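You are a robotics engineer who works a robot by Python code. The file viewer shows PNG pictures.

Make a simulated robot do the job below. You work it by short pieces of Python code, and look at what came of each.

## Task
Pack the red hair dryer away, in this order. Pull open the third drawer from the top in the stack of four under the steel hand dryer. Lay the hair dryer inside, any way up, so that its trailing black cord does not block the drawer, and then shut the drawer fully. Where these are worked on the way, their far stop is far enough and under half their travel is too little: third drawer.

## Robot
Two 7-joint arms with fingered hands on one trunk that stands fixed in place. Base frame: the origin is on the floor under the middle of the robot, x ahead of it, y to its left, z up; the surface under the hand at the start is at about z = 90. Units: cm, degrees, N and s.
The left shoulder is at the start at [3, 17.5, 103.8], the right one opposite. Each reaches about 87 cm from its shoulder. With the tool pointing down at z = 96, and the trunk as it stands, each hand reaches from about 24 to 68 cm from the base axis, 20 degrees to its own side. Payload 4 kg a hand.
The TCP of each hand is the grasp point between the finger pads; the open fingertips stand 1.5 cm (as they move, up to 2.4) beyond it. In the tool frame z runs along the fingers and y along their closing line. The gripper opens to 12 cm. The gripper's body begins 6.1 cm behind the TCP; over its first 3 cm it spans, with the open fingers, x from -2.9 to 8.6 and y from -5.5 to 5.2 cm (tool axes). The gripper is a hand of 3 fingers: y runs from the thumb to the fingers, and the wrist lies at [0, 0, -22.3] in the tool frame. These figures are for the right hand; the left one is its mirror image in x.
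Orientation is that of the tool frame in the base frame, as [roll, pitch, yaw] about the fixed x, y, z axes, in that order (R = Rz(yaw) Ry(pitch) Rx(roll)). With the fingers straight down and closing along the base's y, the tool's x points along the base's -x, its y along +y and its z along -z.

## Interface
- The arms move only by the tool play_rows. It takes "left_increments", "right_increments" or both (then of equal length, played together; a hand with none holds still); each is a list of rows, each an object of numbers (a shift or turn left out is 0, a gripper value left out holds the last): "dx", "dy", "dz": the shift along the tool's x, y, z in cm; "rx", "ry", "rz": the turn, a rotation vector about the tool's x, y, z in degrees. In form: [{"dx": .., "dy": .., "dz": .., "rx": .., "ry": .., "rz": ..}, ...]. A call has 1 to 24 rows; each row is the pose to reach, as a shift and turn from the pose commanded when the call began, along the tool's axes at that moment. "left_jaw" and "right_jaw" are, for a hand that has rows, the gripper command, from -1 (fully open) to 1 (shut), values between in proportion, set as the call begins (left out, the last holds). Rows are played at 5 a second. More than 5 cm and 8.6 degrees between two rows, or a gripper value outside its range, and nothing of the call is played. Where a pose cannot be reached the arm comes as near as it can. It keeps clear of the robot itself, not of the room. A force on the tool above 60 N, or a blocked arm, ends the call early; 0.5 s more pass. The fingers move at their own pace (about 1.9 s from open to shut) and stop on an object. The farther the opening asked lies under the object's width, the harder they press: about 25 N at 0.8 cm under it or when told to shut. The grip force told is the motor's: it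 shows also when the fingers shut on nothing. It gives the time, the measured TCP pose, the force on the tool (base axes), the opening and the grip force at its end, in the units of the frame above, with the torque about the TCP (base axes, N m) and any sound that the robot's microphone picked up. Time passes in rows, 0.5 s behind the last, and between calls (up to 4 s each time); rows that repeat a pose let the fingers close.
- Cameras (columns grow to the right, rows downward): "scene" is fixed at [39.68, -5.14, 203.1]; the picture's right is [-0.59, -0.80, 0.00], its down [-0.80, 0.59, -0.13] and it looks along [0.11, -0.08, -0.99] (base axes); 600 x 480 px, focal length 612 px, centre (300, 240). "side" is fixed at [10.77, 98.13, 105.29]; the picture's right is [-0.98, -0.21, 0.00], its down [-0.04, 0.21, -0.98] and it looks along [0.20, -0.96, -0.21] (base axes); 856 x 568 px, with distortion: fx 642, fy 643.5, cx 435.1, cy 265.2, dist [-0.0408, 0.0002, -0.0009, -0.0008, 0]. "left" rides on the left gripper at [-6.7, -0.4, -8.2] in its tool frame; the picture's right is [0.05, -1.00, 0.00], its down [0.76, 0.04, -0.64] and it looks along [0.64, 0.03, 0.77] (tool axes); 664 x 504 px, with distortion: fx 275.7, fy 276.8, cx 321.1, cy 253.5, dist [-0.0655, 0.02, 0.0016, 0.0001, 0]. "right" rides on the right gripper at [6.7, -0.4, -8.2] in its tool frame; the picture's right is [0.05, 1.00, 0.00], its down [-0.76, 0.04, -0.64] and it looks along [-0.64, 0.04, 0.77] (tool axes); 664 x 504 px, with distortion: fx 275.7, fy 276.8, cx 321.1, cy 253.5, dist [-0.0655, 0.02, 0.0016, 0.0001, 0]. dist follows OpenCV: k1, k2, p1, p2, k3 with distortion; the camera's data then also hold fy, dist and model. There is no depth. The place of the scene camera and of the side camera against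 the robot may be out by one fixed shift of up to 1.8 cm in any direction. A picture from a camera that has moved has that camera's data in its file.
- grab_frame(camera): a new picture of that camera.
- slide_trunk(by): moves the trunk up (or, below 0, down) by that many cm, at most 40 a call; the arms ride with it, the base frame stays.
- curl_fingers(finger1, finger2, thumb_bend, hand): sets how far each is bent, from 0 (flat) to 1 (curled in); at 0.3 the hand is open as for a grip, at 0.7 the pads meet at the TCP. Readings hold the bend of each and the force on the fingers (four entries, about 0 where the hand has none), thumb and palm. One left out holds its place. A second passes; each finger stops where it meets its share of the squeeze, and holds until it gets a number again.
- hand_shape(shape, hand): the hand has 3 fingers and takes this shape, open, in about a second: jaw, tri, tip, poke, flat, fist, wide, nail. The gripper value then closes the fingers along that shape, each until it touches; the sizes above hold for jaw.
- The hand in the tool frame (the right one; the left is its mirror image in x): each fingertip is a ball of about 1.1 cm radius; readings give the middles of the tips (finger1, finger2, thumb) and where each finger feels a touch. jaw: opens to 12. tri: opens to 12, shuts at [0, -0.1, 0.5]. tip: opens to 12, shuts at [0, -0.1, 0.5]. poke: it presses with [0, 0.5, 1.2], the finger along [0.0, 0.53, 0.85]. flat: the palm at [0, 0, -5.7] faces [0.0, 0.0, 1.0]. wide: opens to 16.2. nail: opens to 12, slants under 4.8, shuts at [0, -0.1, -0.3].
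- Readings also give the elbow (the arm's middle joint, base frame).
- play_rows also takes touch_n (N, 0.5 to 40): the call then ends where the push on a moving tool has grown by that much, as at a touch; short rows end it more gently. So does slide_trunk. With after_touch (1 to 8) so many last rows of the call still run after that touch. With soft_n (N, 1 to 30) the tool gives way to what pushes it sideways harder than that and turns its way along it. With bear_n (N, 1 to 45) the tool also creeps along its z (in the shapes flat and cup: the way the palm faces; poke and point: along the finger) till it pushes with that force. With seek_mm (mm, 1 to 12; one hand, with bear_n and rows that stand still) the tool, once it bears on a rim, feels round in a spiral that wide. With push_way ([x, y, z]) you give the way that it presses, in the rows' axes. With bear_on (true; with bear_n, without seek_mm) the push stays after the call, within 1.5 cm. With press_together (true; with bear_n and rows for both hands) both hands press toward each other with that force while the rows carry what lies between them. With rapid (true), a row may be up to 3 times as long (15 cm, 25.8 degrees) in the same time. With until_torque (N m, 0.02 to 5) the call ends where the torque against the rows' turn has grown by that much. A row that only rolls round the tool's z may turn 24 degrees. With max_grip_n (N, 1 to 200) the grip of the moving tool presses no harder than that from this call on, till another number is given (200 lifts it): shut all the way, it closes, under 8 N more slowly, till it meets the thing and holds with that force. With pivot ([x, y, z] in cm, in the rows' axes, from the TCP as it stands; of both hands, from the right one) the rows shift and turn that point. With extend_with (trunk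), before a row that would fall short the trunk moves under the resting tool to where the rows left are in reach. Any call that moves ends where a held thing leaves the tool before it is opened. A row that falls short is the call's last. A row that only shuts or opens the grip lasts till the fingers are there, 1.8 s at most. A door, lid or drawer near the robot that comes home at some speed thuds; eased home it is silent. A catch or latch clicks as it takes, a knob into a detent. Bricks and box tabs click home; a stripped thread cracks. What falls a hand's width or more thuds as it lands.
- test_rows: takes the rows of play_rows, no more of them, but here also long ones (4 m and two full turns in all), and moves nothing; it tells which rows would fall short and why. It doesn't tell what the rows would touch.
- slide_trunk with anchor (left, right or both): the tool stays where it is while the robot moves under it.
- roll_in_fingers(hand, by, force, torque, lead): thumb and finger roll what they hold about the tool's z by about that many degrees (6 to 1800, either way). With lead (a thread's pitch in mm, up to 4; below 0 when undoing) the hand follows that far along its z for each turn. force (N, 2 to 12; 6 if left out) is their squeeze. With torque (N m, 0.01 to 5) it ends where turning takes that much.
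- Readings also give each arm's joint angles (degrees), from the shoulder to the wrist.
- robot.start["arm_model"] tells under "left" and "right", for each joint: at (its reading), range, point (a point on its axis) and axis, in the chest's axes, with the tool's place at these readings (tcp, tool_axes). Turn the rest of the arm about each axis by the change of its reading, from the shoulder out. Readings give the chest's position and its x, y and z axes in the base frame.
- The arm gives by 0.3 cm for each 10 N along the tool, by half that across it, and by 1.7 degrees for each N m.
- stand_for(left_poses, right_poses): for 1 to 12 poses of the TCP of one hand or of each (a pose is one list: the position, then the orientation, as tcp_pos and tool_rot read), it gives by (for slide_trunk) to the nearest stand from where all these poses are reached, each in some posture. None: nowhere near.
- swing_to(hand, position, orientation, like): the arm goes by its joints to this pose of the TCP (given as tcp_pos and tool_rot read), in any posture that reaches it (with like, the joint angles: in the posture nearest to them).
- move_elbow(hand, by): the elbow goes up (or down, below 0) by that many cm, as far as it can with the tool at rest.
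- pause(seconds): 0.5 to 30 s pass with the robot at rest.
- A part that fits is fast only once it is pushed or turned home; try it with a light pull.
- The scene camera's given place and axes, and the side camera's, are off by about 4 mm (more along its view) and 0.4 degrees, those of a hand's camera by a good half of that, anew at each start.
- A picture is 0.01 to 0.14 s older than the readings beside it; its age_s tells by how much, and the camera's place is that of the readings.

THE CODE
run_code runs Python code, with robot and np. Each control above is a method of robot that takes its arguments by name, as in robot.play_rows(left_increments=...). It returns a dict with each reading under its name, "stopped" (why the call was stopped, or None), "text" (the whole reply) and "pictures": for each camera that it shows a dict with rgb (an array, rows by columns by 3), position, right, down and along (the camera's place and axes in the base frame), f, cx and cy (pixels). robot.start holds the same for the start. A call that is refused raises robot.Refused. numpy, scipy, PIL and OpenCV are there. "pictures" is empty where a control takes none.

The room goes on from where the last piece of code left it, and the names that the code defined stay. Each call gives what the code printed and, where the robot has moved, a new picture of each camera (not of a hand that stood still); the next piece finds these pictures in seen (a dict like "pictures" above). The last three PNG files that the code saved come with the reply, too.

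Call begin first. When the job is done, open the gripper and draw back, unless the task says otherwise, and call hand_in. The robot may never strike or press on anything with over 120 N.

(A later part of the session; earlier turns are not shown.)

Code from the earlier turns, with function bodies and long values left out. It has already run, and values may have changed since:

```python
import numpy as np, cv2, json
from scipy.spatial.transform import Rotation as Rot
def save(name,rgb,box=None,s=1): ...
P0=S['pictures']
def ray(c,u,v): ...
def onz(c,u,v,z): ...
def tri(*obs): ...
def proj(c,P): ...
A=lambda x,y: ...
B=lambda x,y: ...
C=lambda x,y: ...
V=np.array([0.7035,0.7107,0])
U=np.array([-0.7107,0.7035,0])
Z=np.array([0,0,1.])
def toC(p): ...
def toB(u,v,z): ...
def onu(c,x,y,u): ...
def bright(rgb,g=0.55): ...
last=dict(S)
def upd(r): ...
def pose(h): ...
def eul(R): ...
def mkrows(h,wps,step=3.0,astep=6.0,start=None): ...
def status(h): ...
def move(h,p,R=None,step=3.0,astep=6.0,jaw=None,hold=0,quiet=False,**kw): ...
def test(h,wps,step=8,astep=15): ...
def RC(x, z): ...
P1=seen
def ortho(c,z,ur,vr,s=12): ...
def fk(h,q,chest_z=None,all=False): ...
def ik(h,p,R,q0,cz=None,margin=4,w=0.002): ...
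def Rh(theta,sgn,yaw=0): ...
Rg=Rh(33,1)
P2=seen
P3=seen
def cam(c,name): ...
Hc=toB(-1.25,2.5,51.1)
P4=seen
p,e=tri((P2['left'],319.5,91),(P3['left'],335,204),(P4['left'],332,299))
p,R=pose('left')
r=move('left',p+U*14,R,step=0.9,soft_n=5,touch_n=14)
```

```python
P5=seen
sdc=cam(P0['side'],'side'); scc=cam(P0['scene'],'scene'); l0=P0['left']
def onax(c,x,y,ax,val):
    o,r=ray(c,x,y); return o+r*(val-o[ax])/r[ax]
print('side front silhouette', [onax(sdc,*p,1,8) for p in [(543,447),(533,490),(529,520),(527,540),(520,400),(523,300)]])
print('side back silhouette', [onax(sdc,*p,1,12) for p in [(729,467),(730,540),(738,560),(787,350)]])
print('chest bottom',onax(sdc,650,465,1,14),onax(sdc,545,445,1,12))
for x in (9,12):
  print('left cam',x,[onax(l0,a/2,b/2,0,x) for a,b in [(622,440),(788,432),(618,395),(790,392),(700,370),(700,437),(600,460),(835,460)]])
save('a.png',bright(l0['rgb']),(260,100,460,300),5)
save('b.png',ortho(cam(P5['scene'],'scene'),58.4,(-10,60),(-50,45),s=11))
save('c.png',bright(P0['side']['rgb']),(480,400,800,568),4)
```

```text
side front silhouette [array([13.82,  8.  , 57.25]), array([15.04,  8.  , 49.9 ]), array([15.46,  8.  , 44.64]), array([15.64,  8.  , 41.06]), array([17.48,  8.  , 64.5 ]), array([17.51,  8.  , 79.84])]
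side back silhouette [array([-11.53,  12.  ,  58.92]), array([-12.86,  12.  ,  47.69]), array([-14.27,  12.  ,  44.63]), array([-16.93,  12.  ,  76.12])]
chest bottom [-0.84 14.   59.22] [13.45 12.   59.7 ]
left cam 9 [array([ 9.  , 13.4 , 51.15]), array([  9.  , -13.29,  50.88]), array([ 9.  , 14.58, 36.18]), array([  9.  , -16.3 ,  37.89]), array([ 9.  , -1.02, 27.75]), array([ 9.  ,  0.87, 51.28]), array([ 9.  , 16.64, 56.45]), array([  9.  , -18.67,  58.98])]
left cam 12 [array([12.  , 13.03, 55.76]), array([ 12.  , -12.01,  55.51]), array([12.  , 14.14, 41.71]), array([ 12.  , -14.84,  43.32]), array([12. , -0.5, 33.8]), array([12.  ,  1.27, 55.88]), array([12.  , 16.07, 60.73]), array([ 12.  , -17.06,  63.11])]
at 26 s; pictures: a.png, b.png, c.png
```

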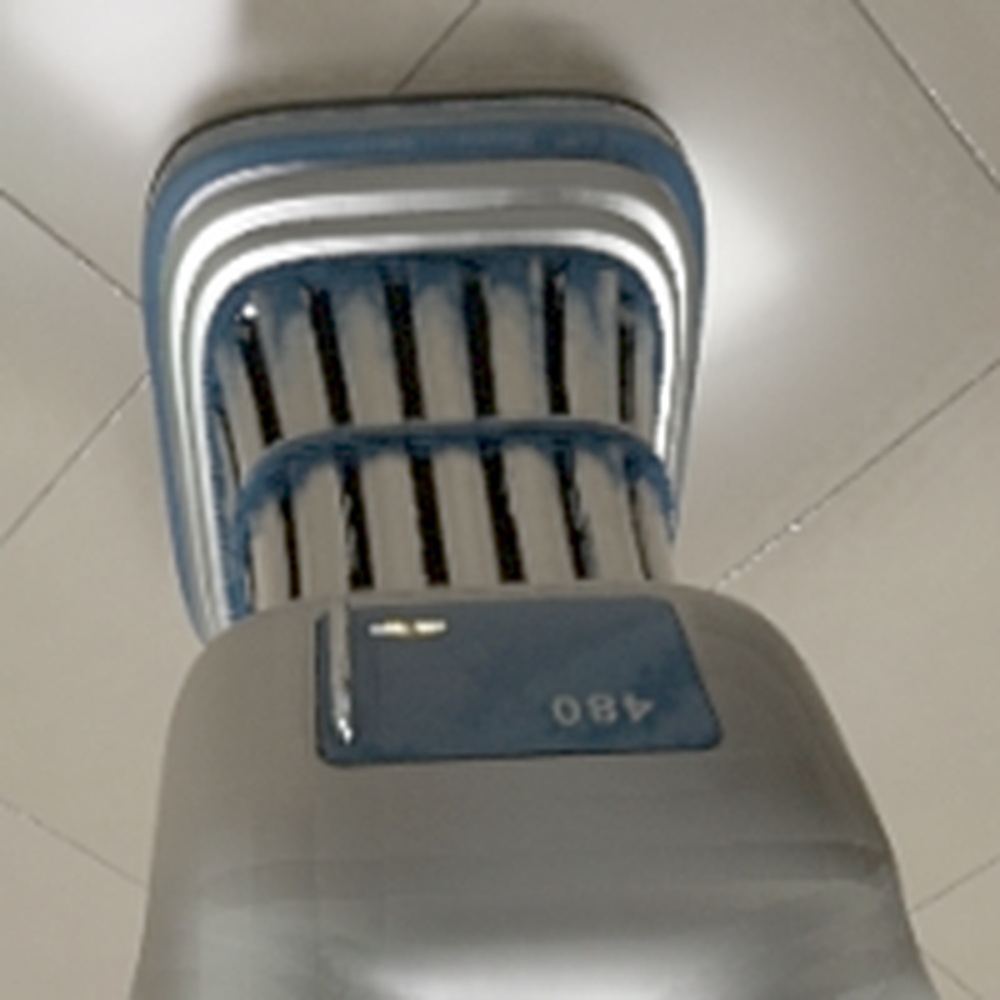

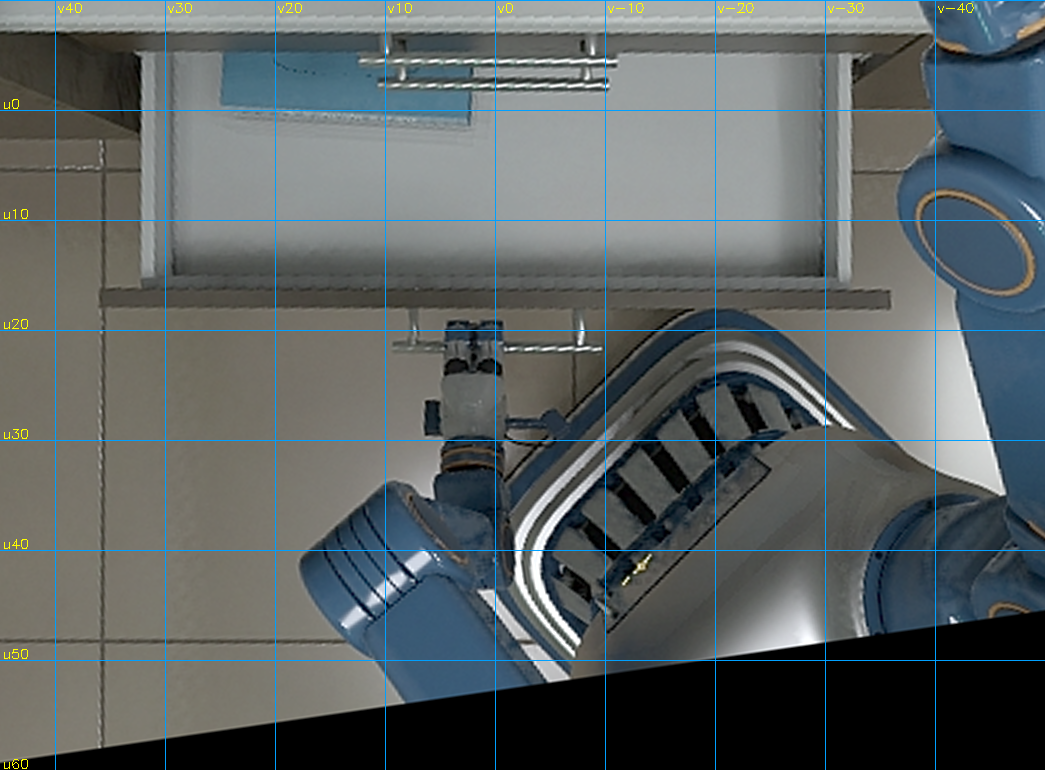

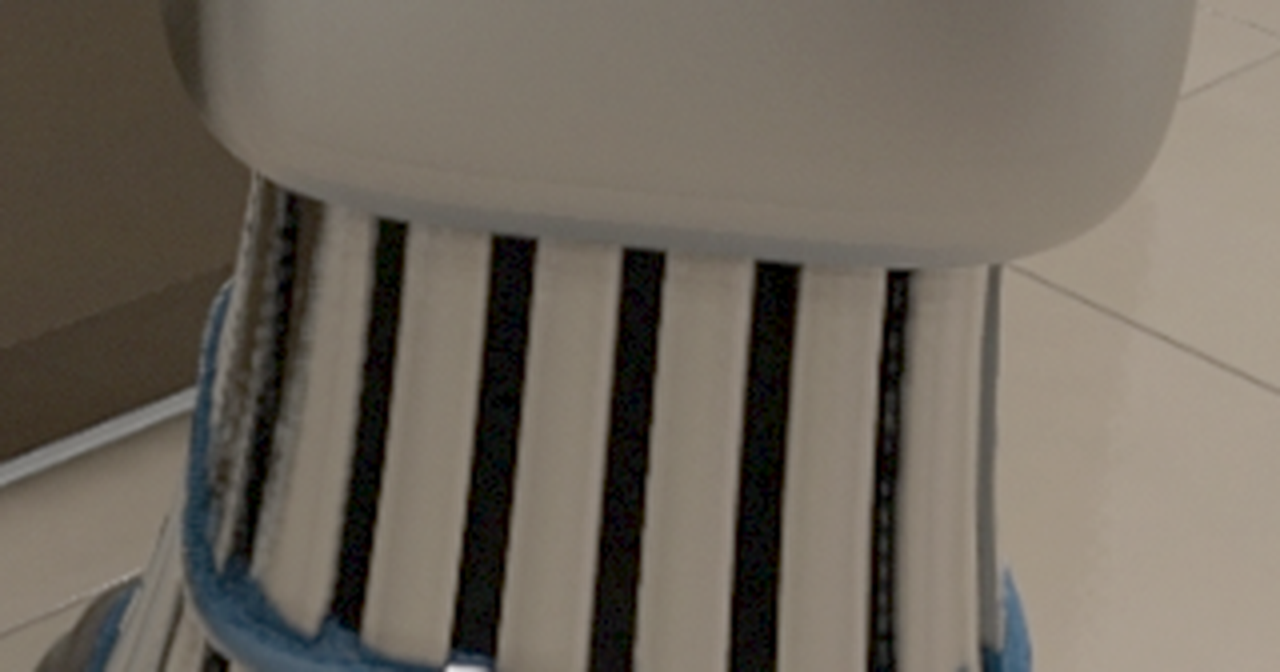

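```python
r=upd(robot.slide_trunk(by=4,anchor='left')); status('left'); print(last['chest position'])
p,R=pose('left')
r=move('left',p+U*9,R,step=0.5,soft_n=5,touch_n=6)
print(last['chest position']); print(r['text'][-500:])
```

```text
left C [20.54  2.33 50.05] rot [120.2, -0.2, 45.1] F(uvz) [-0.7  -1.13 -0.8 ] M [-0.05, -0.03, 0.02] w 0.38 g 24.7 elbowC [37.44  5.52 91.97] q [4.1, 112.3, -20.0, 81.7, -36.5, -69.9, -11.2] stop None
[0.19, -0.01, 107.83]
left C [29.55  2.42 50.05] rot [119.9, -0.2, 45.0] F(uvz) [-0.63 -0.64 -1.7 ] M [-0.03, -0.07, 0.02] w 0.38 g 25.3 elbowC [40.85  7.54 90.55] q [11.1, 112.6, -26.4, 89.8, -41.0, -81.1, -14.9] stop None
[0.19, 0.01, 107.83]
t_shape: wide
right_bend: [0.0, 0.0, 0.0]
right_finger forces: [0.1, 0.1, 0.0, 0.1, 0.1, 0.2]
right_fingertips: [[1.42, 9.0, -0.83], [-1.47, 9.07, -0.91], [0.03, -9.12, -1.22]]
right_joint angles: [3.4, 40.3, 2.9, 21.6, -24.4, 115.4, -75.9]
right_elbow: [27.23, -26.51, 128.92]
left joints allow a turn about the tool's z of: [160.0, -220.0]
trunk travel left (down, up): [-14.0, 40.0]
chest position: [0.19, 0.01, 107.83]
chest axes: [[1.0, 0.0, -0.0008], [0.0, 1.0, -0.0001], [0.0008, 0.0001, 1.0]]
at 31 s; pictures: scene, right, left, side
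```

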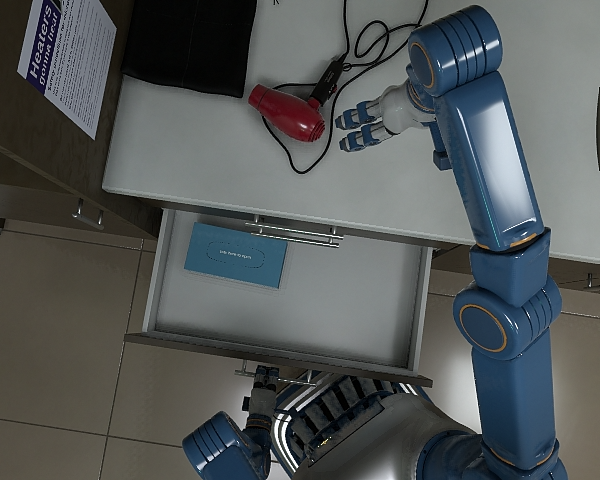

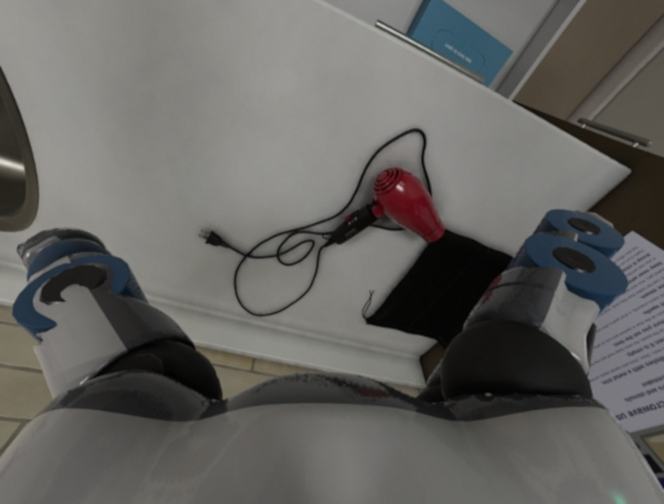

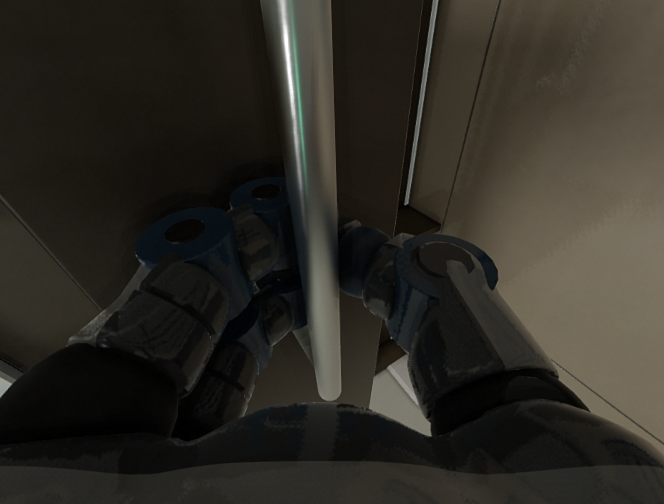

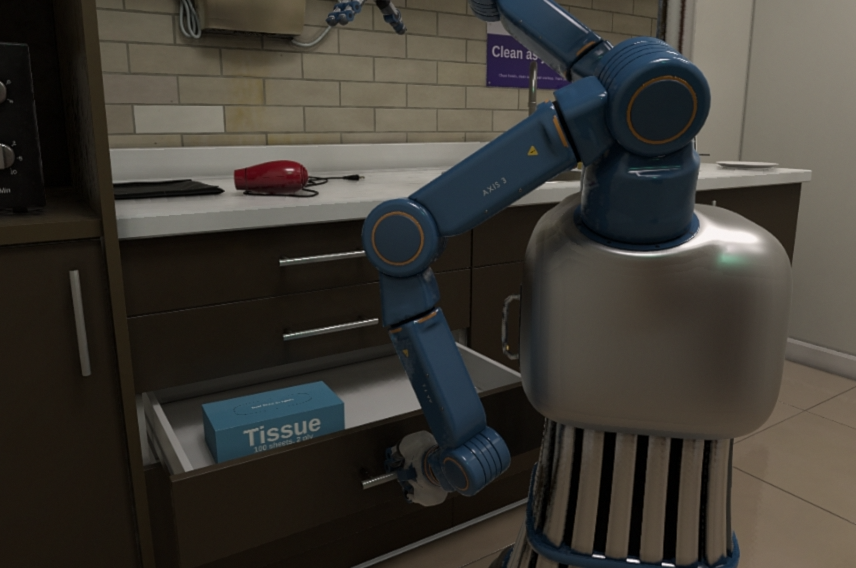

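```python
r=upd(robot.play_rows(left_increments=[{}]*4,left_jaw=0.58)); status('left')
p,R=pose('left')
r=move('left',p-R[:,2]*4.2+V*1,R,step=0.8,touch_n=8)
p,R=pose('left')
test('left',[(toB(34,10,68),Rh(40,1)),(toB(28,18,85),Rh(65,1))],step=4,astep=8)
```

```text
left C [29.74  2.33 50.24] rot [120.1, -0.1, 44.8] F(uvz) [ 0.99 -0.42 -0.6 ] M [-0.02, -0.02, 0.01] w 2.52 g 0.1 elbowC [40.57  7.68 90.71] q [11.0, 112.4, -26.5, 90.2, -41.1, -81.1, -15.0] stop None
left C [33.15  3.26 52.41] rot [120.2, -0.2, 45.0] F(uvz) [0.92 0.64 0.  ] M [-0.02, -0.01, -0.01] w 2.53 g 0.0 elbowC [42.13 10.25 92.07] q [14.9, 108.1, -28.2, 97.0, -45.9, -84.4, -18.1] stop None
10 every row is in reach
left fingertips at the last pose, as now bent (base frame): [[48.5, 14.9, 85.5], [50.6, 17.0, 85.4], [46.4, 19.1, 83.5]]
at 35 s; pictures: scene, left, side
```

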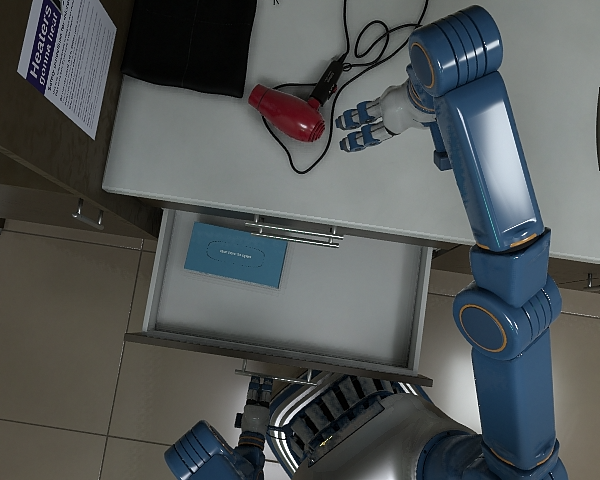

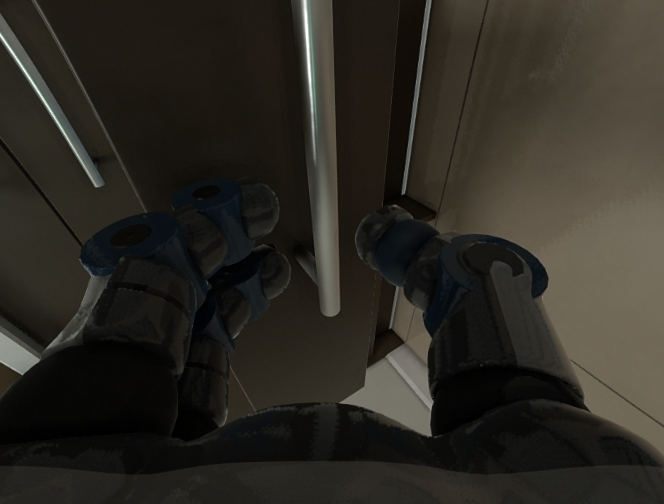

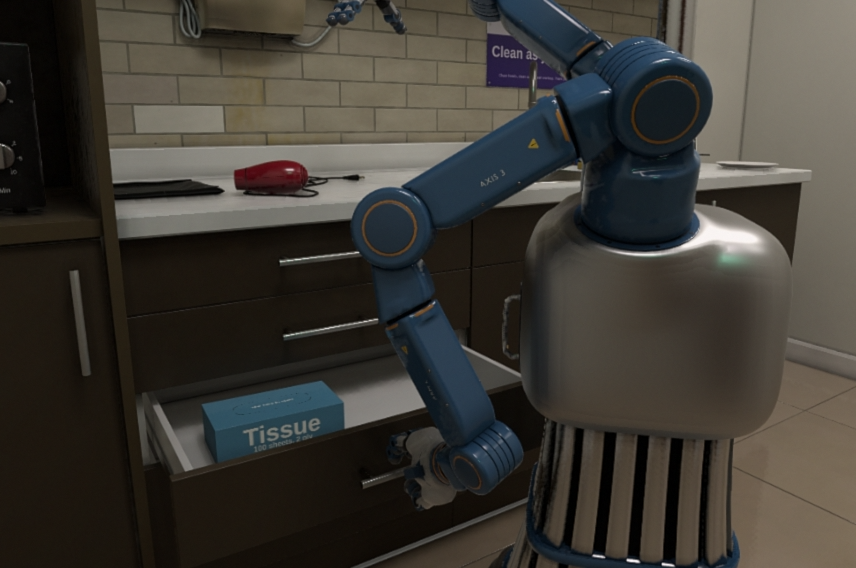

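```python
r=move('left',toB(35,10,68),Rh(40,1),step=2)
r=move('left',toB(30,18,88),Rh(65,1),step=2.5)
# look into the drawer: camera looks toward tool +x; point +x to (-v)
Rl=RC((-0.7,-0.7,0),(-0.1,-0.1,-1))
test('left',[(toB(26,14,92),Rl)],step=4,astep=12)
r=move('left',toB(26,14,92),Rl,step=2.5,astep=8,jaw=-1)
```

```text
left C [35.06 10.08 67.89] rot [129.7, 0.1, 45.3] F(uvz) [-0.21  0.07  0.1 ] M [-0.01, 0.04, -0.01] w 2.52 g 0.1 elbowC [ 39.4   13.35 110.36] q [2.4, 78.4, -37.0, 125.6, -52.6, -78.1, -11.2] stop None
left C [29.79 18.23 87.8 ] rot [155.0, 0.0, 45.0] F(uvz) [-0.64  0.07  0.3 ] M [0.01, 0.02, 0.02] w 2.52 g 0.0 elbowC [ 42.43   0.39 132.69] q [-33.8, 44.0, -57.5, 121.0, -103.0, -37.7, 56.4] stop None
12 every row is in reach
left fingertips at the last pose, as now bent (base frame): [[43.8, 14.6, 91.5], [43.8, 11.6, 91.9], [48.7, 13.1, 91.8]]
left C [25.99 13.98 92.32] rot [179.7, -8.1, -89.6] F(uvz) [0.56 0.57 0.2 ] M [-0.01, -0.02, 0.02] w 11.87 g 0.1 elbowC [ 40.24  -4.71 133.49] q [-45.4, 46.2, -56.9, 107.3, -145.3, -48.6, -25.5] stop None
at 43 s; pictures: scene, left, side
```

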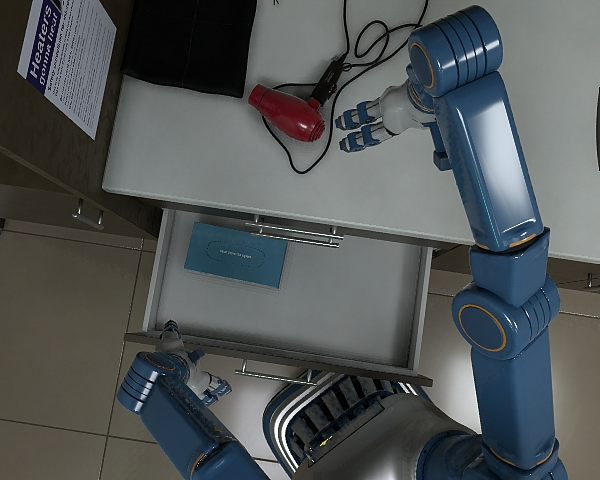

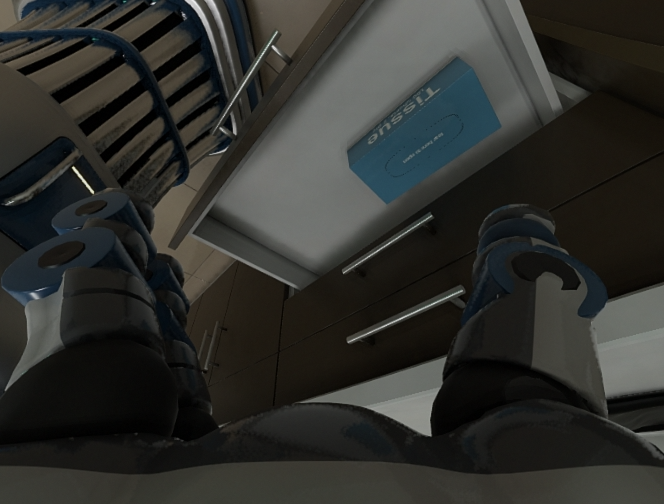

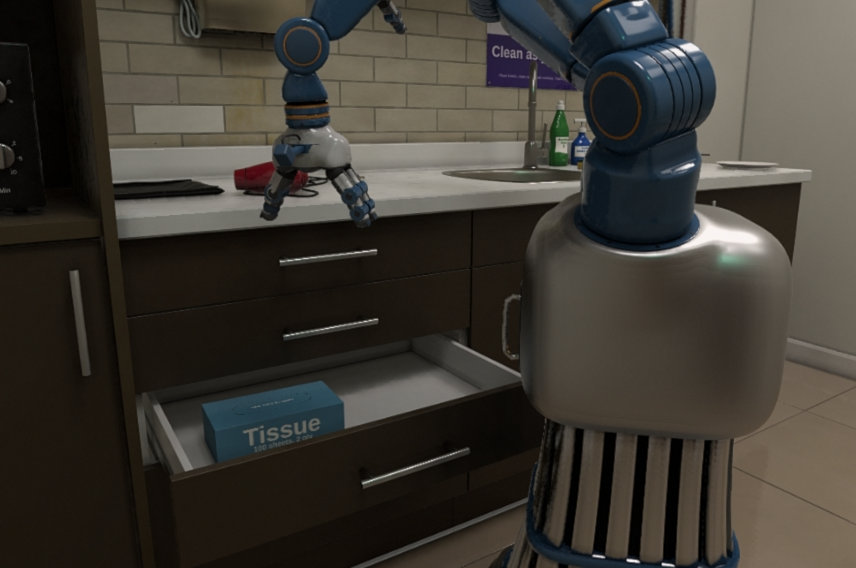

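```python
P6=seen
save('a.png',bright(P6['side']['rgb']),(120,310,540,500),3)
save('b.png',bright(P6['left']['rgb']),(150,0,600,320),3)
save('c.png',bright(P6['scene']['rgb']),(110,190,450,400),4)
```

```text
at 43 s; pictures: a.png, b.png, c.png
```

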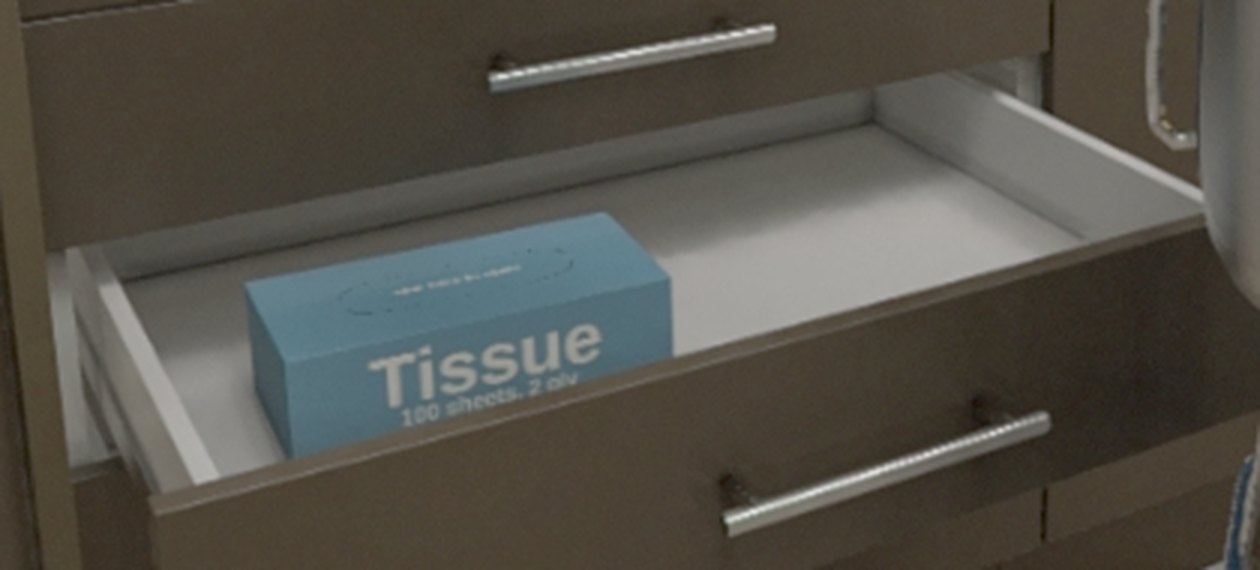

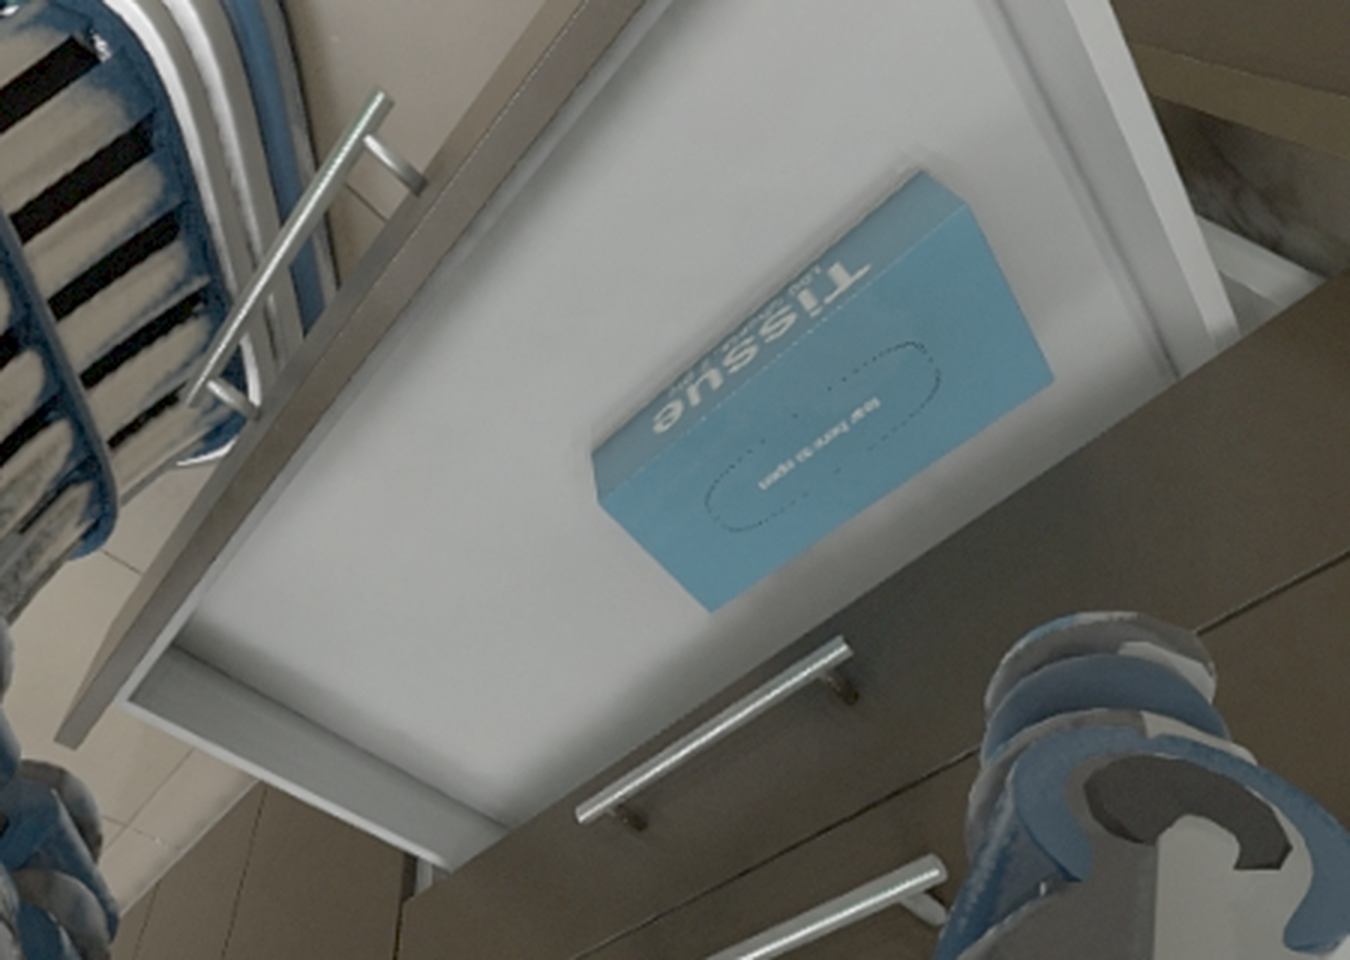

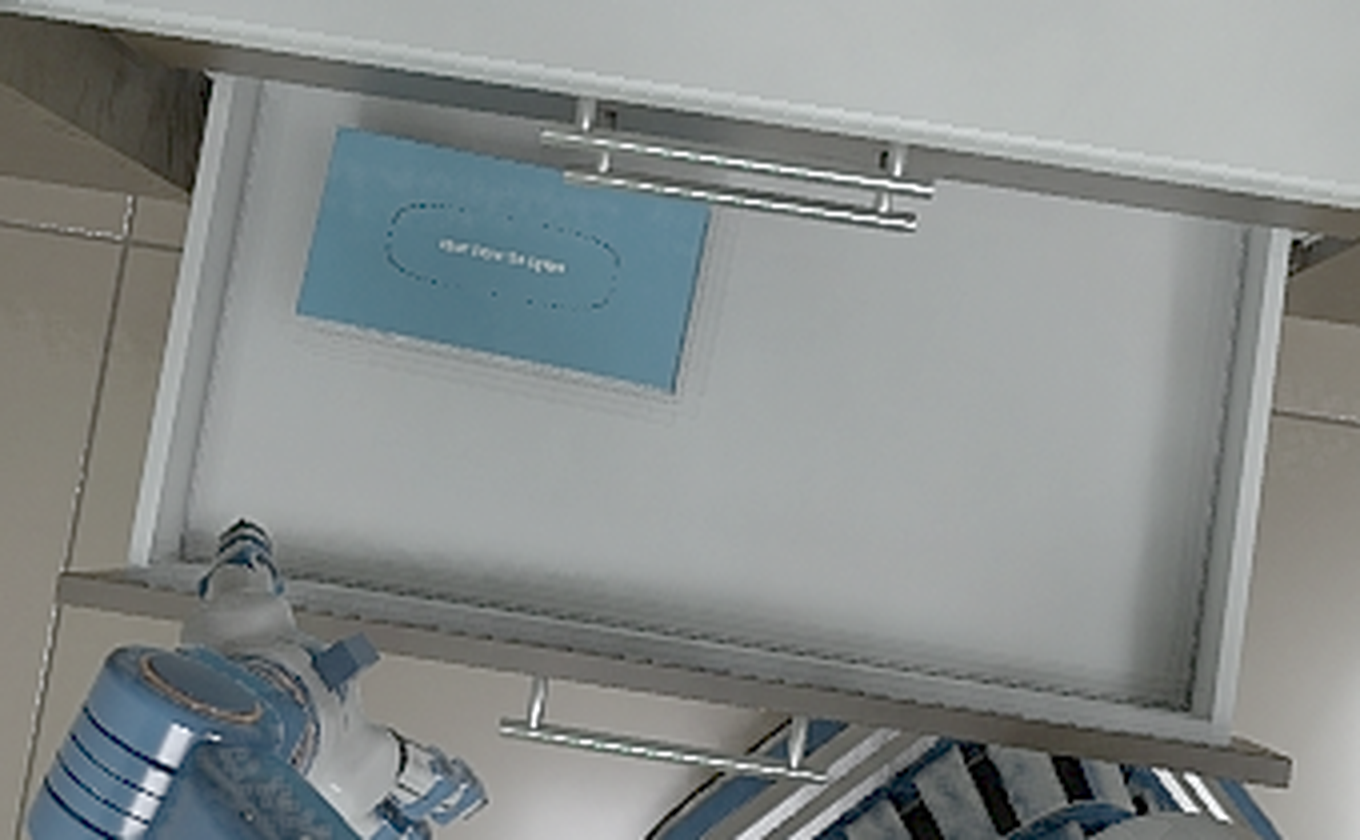

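```python
sd6=cam(P6['side'],'side'); sc6=cam(P6['scene'],'scene'); l6=P6['left']
a_=lambda x,y:(sd6,120+x/3,310+y/3); b_=lambda x,y:(l6,150+x/3,y/3); c_=lambda x,y:(sc6,110+x/4,190+y/4)
for n,o in [('box top back-left',(a_(246,283),b_(1053,379),c_(340,128))),('box top front-left',(a_(287,362),b_(968,204),c_(297,313))),('box top front-right',(a_(670,274),b_(602,503),c_(675,393))),('box top back-right',(a_(607,212),b_(711,612))),('floor front right',(b_(175,645),c_(1188,708))),('wall top front right',(b_(132,698),c_(1213,721))),('face top right',(b_(57,742),c_(1290,785))),('face top left',(a_(157,514),c_(58,603))),('bar left',(a_(728,523),b_(385,95),c_(500,724)))]:
    p,e=tri(*o); print(n,toC(p),e)
print('floor back right',[toC(onz(*a_(872,123),z)) for z in (46,47,48)])
print('floor back left',[toC(onz(*a_(122,281),z)) for z in (46,47,48)])
print('box bottom',[toC(onz(*b_(920,170),z)) for z in (46,47,48)])
sd0=cam(P0['side'],'side'); sc0=cam(P0['scene'],'scene')
A=lambda x,y:(sc0,200+x/4,y/4)
B=lambda x,y:(sd0,100+x/2.5,130+y/2.5)
for n,o in [('nozzle',(A(212,378),B(338,124))),('back',(A(490,530),B(520,112),C(690,300))),('handle end',(A(556,250),C(420,420))),('switch',(A(540,355),C(500,380))),('plug',(A(1000,160),B(630,119))),('fat',(A(405,485),B(465,115)))]:
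    p,e=tri(*o); print(n,toC(p),e)
print('top',toC(onu(*B(460,75),-20)),'bottom',toC(onu(*B(460,160),-20)))
```

```text
box top back-left [-3.42 25.25 54.77] [0.11, 0.43, 0.38]
box top front-left [ 8.09 25.93 54.69] [0.1, 0.45, 0.37]
box top front-right [ 9.28  2.86 54.64] [0.24, 0.49, 0.6]
box top back-right [-2.06  2.48 54.81] [0.25, 0.25]
floor front right [ 23.2  -31.52  47.83] [0.61, 0.61]
wall top front right [ 23.96 -32.05  54.38] [0.06, 0.06]
face top right [ 26.85 -36.22  57.91] [0.06, 0.06]
face top left [26.77 36.03 58.03] [0.27, 0.27]
bar left [30.77 10.14 51.1 ] [0.1, 0.31, 0.28]
floor back right [array([-27.89, -33.88,  46.  ]), array([-25.53, -32.45,  47.  ]), array([-23.16, -31.03,  48.  ])]
floor back left [array([-28.92,  28.36,  46.  ]), array([-26.54,  28.72,  47.  ]), array([-24.16,  29.07,  48.  ])]
box bottom [array([ 7.2 , 26.61, 46.  ]), array([ 7.65, 26.48, 47.  ]), array([ 8.1 , 26.35, 48.  ])]
nozzle [-23.33  10.69  93.32] [0.02, 0.02]
back [-17.43  -2.9   94.1 ] [0.34, 0.04, 0.33]
handle end [-32.34  -4.04  91.56] [0.27, 0.27]
switch [-26.65  -4.07  92.89] [0.16, 0.16]
plug [-40.44 -24.46  90.99] [0.15, 0.15]
fat [-19.39   1.14  93.87] [0.04, 0.04]
top [-20.     1.22  97.14] bottom [-20.     1.58  90.1 ]
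at 43 s; pictures: none, as the robot has not moved
```

```python
dC=np.array([-0.40,0.917,0]); pC=np.array([0.917,0.40,0])
def Rgr(phi,yaw=0):
    t=np.radians(phi)
    R=RC(-dC,-pC*np.sin(t)+np.array([0,0,-np.cos(t)]))
    return Rot.from_rotvec(Z*np.radians(yaw)).as_matrix()@R
G=np.array([-17.4,-2.9,0])+7.3*dC; G[2]=93.4
print(G)
for phi in (10,20,30):
    q=last['right_joint angles']
    for nm,p,yaw,cz in [('pre',G+[0,0,10],0,112),('g',G,0,112),('up',[-5,-8,115],0,112),('in',[17,-2,50.5],-23,104),('in2',[12,-10,50.5],-23,104),('in3',[12,-10,50.5],30,104)]:
        q,e=ik('right',toB(*p),Rgr(phi,yaw),q,cz=cz); print(phi,nm,round(e,1),q.round(0))
```

```text
[-20.32   3.79  93.4 ]
10 pre 3.9 [   1.   72.    7.   13.  -37.   87. -114.]
10 g 2.9 [   4.   80.    6.   13.  -36.   80. -113.]
10 up 0.0 [ -1.  27.   9.  77. -34.  79. -97.]
10 in 0.0 [-27.  97. -23.  83. -15.  15. -47.]
10 in2 0.0 [-20.  93. -27.  94. -19.   4. -51.]
10 in3 0.0 [-29.  98. -37. 101. -38. -16. -74.]
20 pre 2.5 [  -2.   73.    2.   13.  -41.   84. -111.]
20 g 1.6 [   1.   81.    3.   13.  -42.   77. -108.]
20 up 0.0 [ -7.  26.   5.  83. -43.  76. -90.]
20 in 0.0 [-26.  99. -17.  77. -39.  29. -24.]
20 in2 0.0 [-24.  96. -27.  90. -42.  14. -23.]
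20 in3 0.0 [-49. 114. -47. 103. -34. -25. -53.]
30 pre 1.2 [  -4.   76.   -1.   13.  -48.   82. -107.]
30 g 0.5 [  -1.   84.   -1.   13.  -49.   75. -103.]
30 up 0.0 [-12.  25.   2.  88. -52.  75. -82.]
30 in 0.0 [-22. 103.  -9.  68. -53.  47. -15.]
30 in2 0.0 [-20.  98. -18.  84. -60.  33.  -9.]
30 in3 0.0 [-50. 114. -41. 103.   7. -20. -91.]
at 43 s; pictures: none, as the robot has not moved
```

```python
def Rgr(a=12,b=21,yaw=0):
    z=-pC*np.sin(np.radians(a))+dC*np.sin(np.radians(b)); z[2]=-np.sqrt(1-z[0]**2-z[1]**2)
    x=np.cross(z,pC)  # in left-handed (u,v,z) components
    if x@dC>0: x=-x
    y=np.cross(z,dC)
    # keep closing line square to the barrel
    zb=z[0]*U+z[1]*V+z[2]*Z; db=dC[0]*U+dC[1]*V; pb=pC[0]*U+pC[1]*V
    yb=np.cross(zb,db); yb/=np.linalg.norm(yb)
    if yb@pb<0: yb=-yb
    R=np.stack([np.cross(yb,zb),yb,zb],1)
    return Rot.from_rotvec(Z*np.radians(yaw)).as_matrix()@R
RG=Rgr(); print(RG)
q=last['right_joint angles']
for nm,p,yaw,cz in [('pre',G+[0,0,10],0,112),('g',G,0,112),('up',[-5,-8,115],0,112),('in',[13,-12,50.5],0,104),('in2',[13,-6,50.5],-66,104),('in3',[13,-6,50.5],-40,104)]:
    q,e=ik('right',toB(*p),Rgr(yaw=yaw),q,cz=cz); print(nm,round(e,1),q.round(0))
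r=upd(robot.hand_shape(shape='jaw',hand='right'))
r=upd(robot.slide_trunk(by=3))
Gb=toB(*G)
test('right',[(Gb-12*RG[:,2],RG),(Gb,RG)],step=4,astep=10)
r=move('right',Gb-12*RG[:,2],RG,step=2,jaw=-1)
```

```text
[[-0.84 -0.36  0.41]
 [-0.42  0.91 -0.06]
 [-0.35 -0.22 -0.91]]
pre 0.0 [   8.   55.   12.   46.  -37.   56. -107.]
g 0.0 [  10.   61.    9.   53.  -39.   44. -103.]
up 0.0 [  7.  13.  13.  98. -36.  50. -94.]
in 0.0 [ -10.   93.  -20.  112.   11.  -45. -113.]
in2 0.0 [   3.   95.   10.   86.   77.  -54. -132.]
in3 0.0 [   2.   93.    5.   95.   59.  -50. -136.]
11 every row is in reach
right fingertips at the last pose, as now bent (base frame): [[68.8, -21.1, 90.9], [71.3, -19.9, 91.9], [74.9, -33.0, 94.9]]
right C [-16.28   1.1  104.7 ] rot [-166.3, 20.5, -153.6] F(uvz) [0.92 0.36 0.5 ] M [-0.02, -0.01, 0.02] w 11.9 g 0.1 elbowC [ 10.51 -27.74 130.92] q [7.0, 42.4, 9.6, 67.0, -37.0, 49.9, -100.6] stop None
at 49 s; pictures: scene, right, left, side
```

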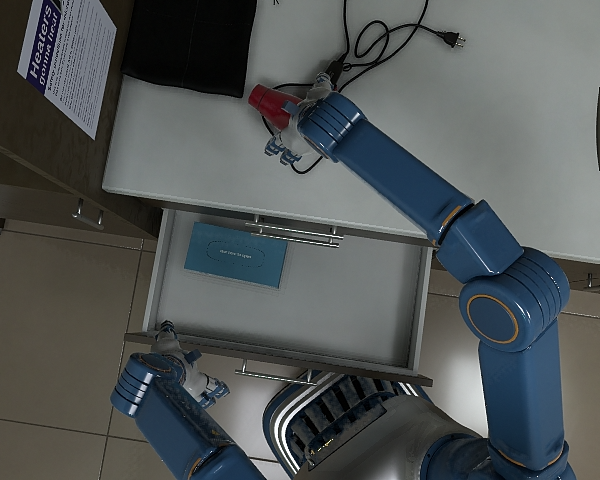

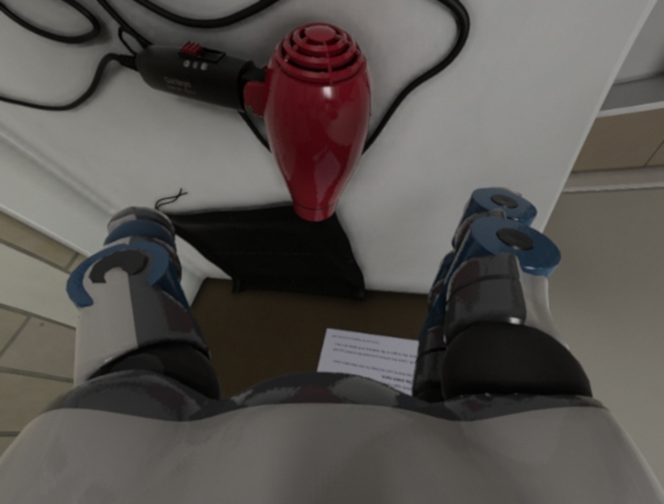

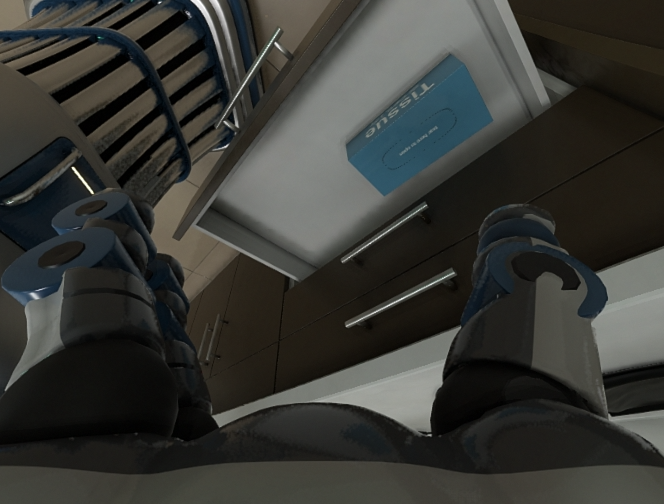

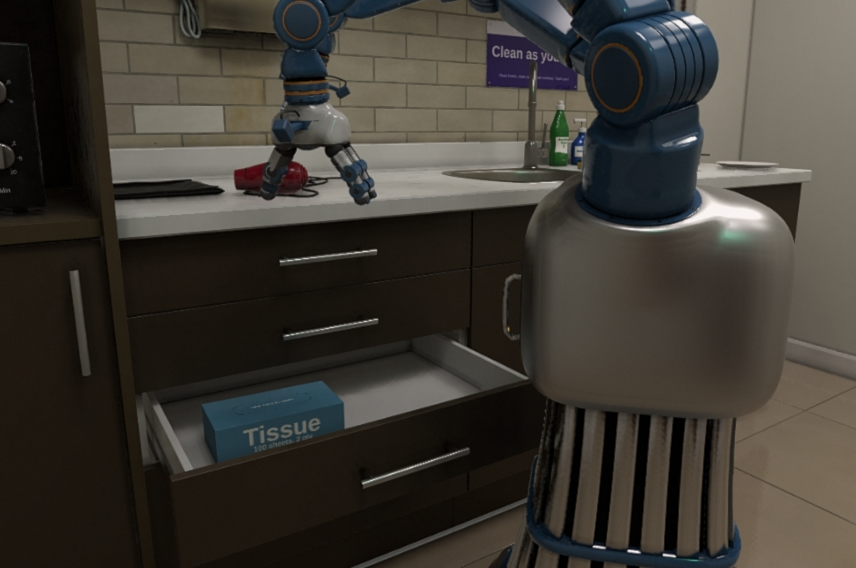

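```python
P7=seen
r7=P7['right']
print('back',toC(tri((r7,321,33),C(690,300),(P1['right'],392,190))[0]))
print('nozzle',toC(tri((r7,314,214),A(212,378))[0]))
for p in [(265,100),(372,100),(275,160),(358,160),(247,80),(247,113),(150,85),(150,48)]:
    print(p,toC(onz(r7,*p,93.6)))
RG=Rgr(6,21); G[2]=93.7; Gb=toB(*G)
im=np.ascontiguousarray(cv2.resize(bright(r7['rgb'],0.7),None,fx=2,fy=2))
for w in (4.8,3.3):
  for t in ([1.5,w+1.1,0.5],[-1.5,w+1.1,0.5],[0,-w-1.1,0.3]):
    pt=Gb+RG@np.array(t); q=proj(r7,pt)[0]*2; print(toC(pt))
    cv2.circle(im,tuple(q.astype(int)),int(2*276*1.1/np.linalg.norm(pt-r7['position'])),(0,255,0) if w>4 else (0,255,255),1)
save('a.png',im,(100,0,1100,600),1.3)
```

```text
back [-17.76  -2.22  93.46]
nozzle [-23.03  10.45  94.72]
(265, 100) [-22.98   0.04  93.6 ]
(372, 100) [-16.1    1.59  93.6 ]
(275, 160) [-24.86   4.82  93.6 ]
(358, 160) [-18.08   5.88  93.6 ]
(247, 80) [-23.49  -1.44  93.6 ]
(247, 113) [-24.86   0.57  93.6 ]
(150, 85) [-31.14  -3.13  93.6 ]
(150, 48) [-28.88  -4.92  93.6 ]
[-14.56   4.97  92.04]
[-15.57   7.59  93.11]
[-25.77   1.54  94.08]
[-15.93   4.38  92.21]
[-16.94   6.99  93.28]
[-24.4    2.13  93.91]
at 49 s; pictures: a.png
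```

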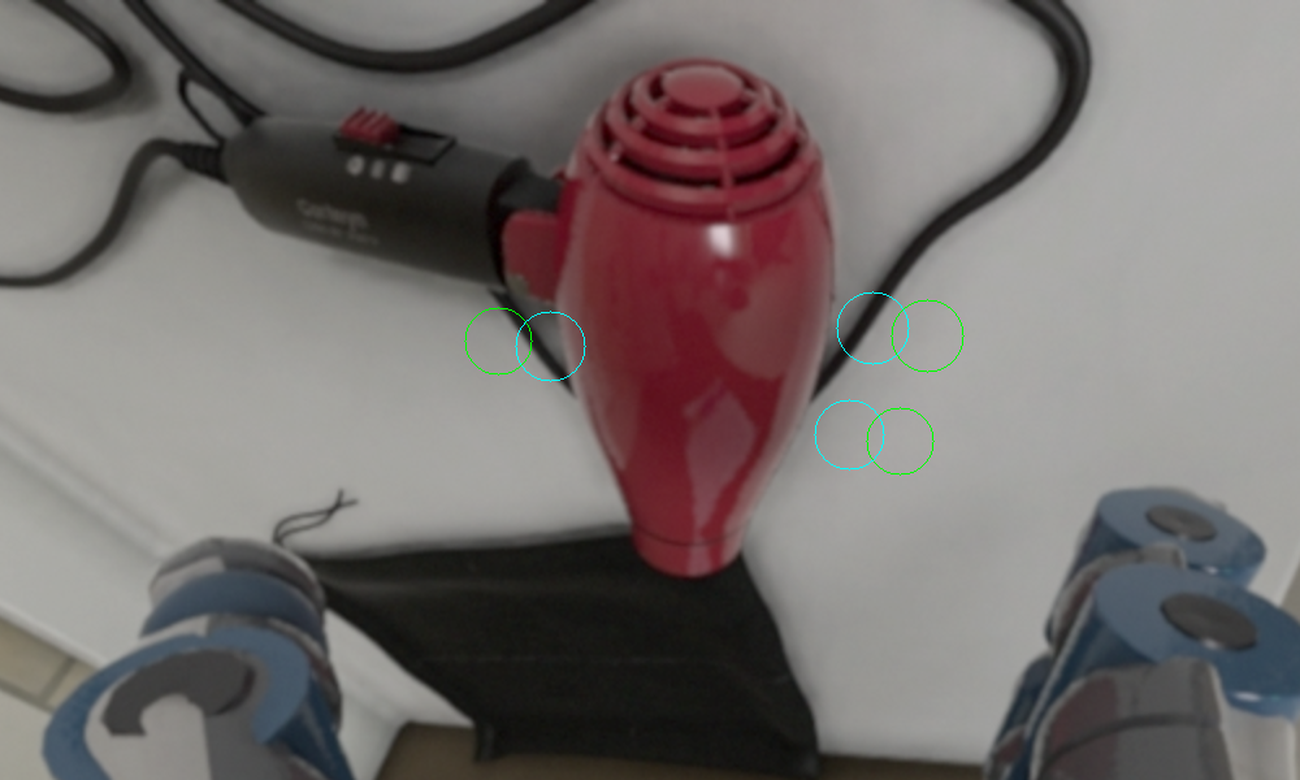

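```python
RG=Rgr(3,22); G=np.array([-20.7,3.7,93.4]); Gb=toB(*G)
test('right',[(Gb-9*RG[:,2],RG),(Gb,RG)],step=3,astep=8)
r=move('right',Gb-9*RG[:,2],RG,step=1.5,jaw=-0.65)
r=move('right',Gb,RG,step=0.8,touch_n=3)
print(last['right_finger forces'])
```

```text
6 every row is in reach
right fingertips at the last pose, as now bent (base frame): [[68.7, -21.3, 91.6], [71.3, -20.2, 92.7], [75.0, -33.7, 93.3]]
right C [-18.96   0.66 101.53] rot [-176.3, 22.1, -156.9] F(uvz) [0.  0.  0.4] M [-0.03, -0.04, 0.03] w 10.33 g 5.3 elbowC [  7.13 -27.87 126.38] q [15.0, 49.9, 15.9, 55.3, -28.4, 54.6, -111.1] stop None
right C [-20.69   3.82  93.08] rot [-176.4, 22.0, -156.7] F(uvz) [0.49 0.21 0.1 ] M [-0.03, -0.01, -0.01] w 9.97 g 0.0 elbowC [  6.23 -24.22 119.39] q [14.2, 63.8, 15.0, 42.9, -29.2, 52.5, -113.0] stop None
[0.1, 0.0, 0.0, 0.0, 0.0, 0.0]
at 54 s; pictures: scene, right, side
```

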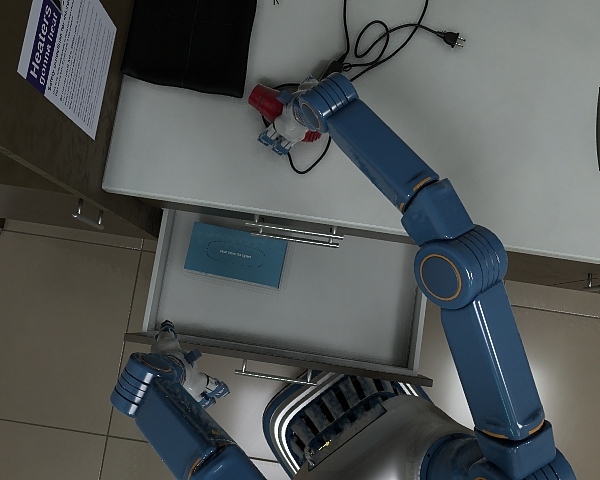

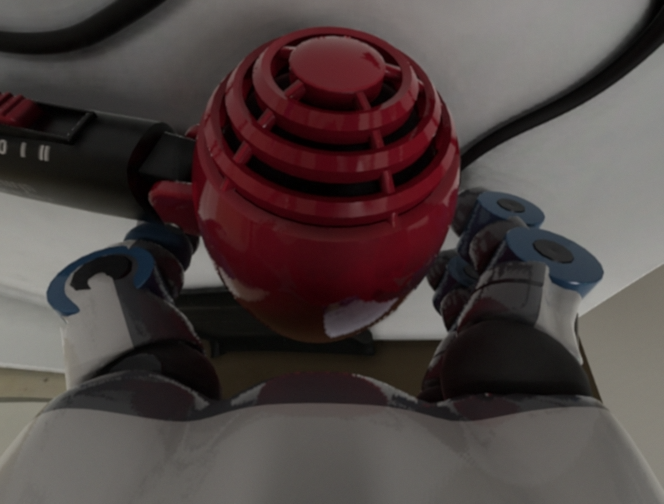

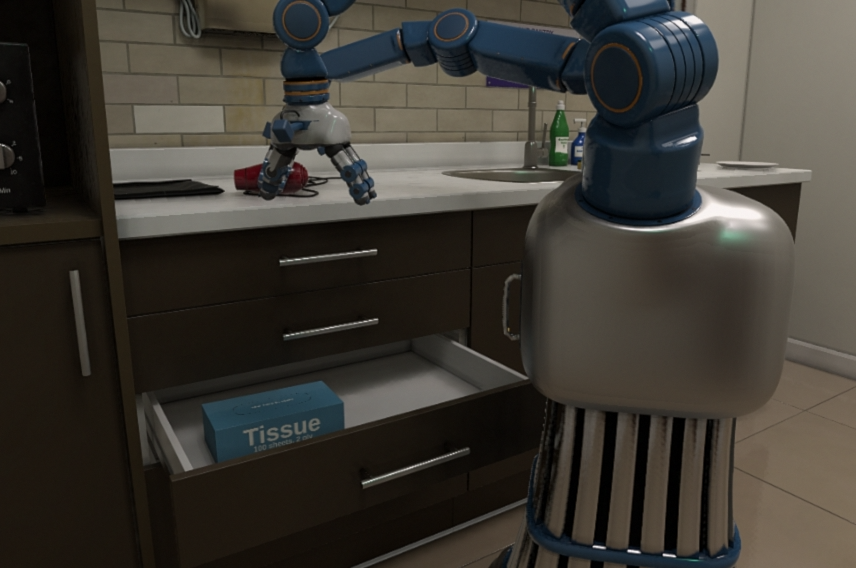

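```python
r=upd(robot.play_rows(right_increments=[{}]*7,right_jaw=1)); status('right'); print(last['right_finger forces'],last['right_fingertips'],last.get('right_touch'))
p,R=pose('right')
r=move('right',p+Z*4,R,step=0.5,hold=3); print(last['right_finger forces'],last['right_fingertips'],last.get('right_touch'),last.get('right_mean force'))
```

```text
right C [-20.73   3.82  93.13] rot [-176.6, 21.9, -156.8] F(uvz) [-0.21 -0.64 -0.6 ] M [0.06, -0.03, 0.02] w 5.97 g 24.3 elbowC [  6.12 -24.19 119.32] q [14.2, 63.8, 15.1, 42.6, -29.1, 52.9, -113.2] stop None
[11.8, 11.4, 0.0, 0.0, 23.8, 0.0] [[1.6, 3.98, 0.47], [-1.58, 4.0, 0.49], [0.04, -4.19, 0.24]] [[1.56, 3.28, 0.26], [-1.42, 3.16, 0.41], [-0.05, -3.27, 0.2]]
right C [-20.62   3.61  97.44] rot [-176.6, 21.9, -156.9] F(uvz) [-0.57  0.85 -3.5 ] M [0.08, 0.01, -0.03] w 5.97 g 25.2 elbowC [  6.62 -24.16 120.82] q [12.8, 61.7, 15.7, 39.6, -28.4, 58.1, -113.8] stop None
[12.1, 11.4, 0.0, 0.0, 23.7, 0.1] [[1.52, 4.04, 0.34], [-1.58, 4.0, 0.49], [0.04, -4.19, 0.24]] [[1.51, 3.3, 0.24], [-1.38, 3.19, 0.4], [-0.02, -3.25, 0.23]] [-0.15, 0.09, -3.35]
at 60 s; pictures: scene, right, side
```

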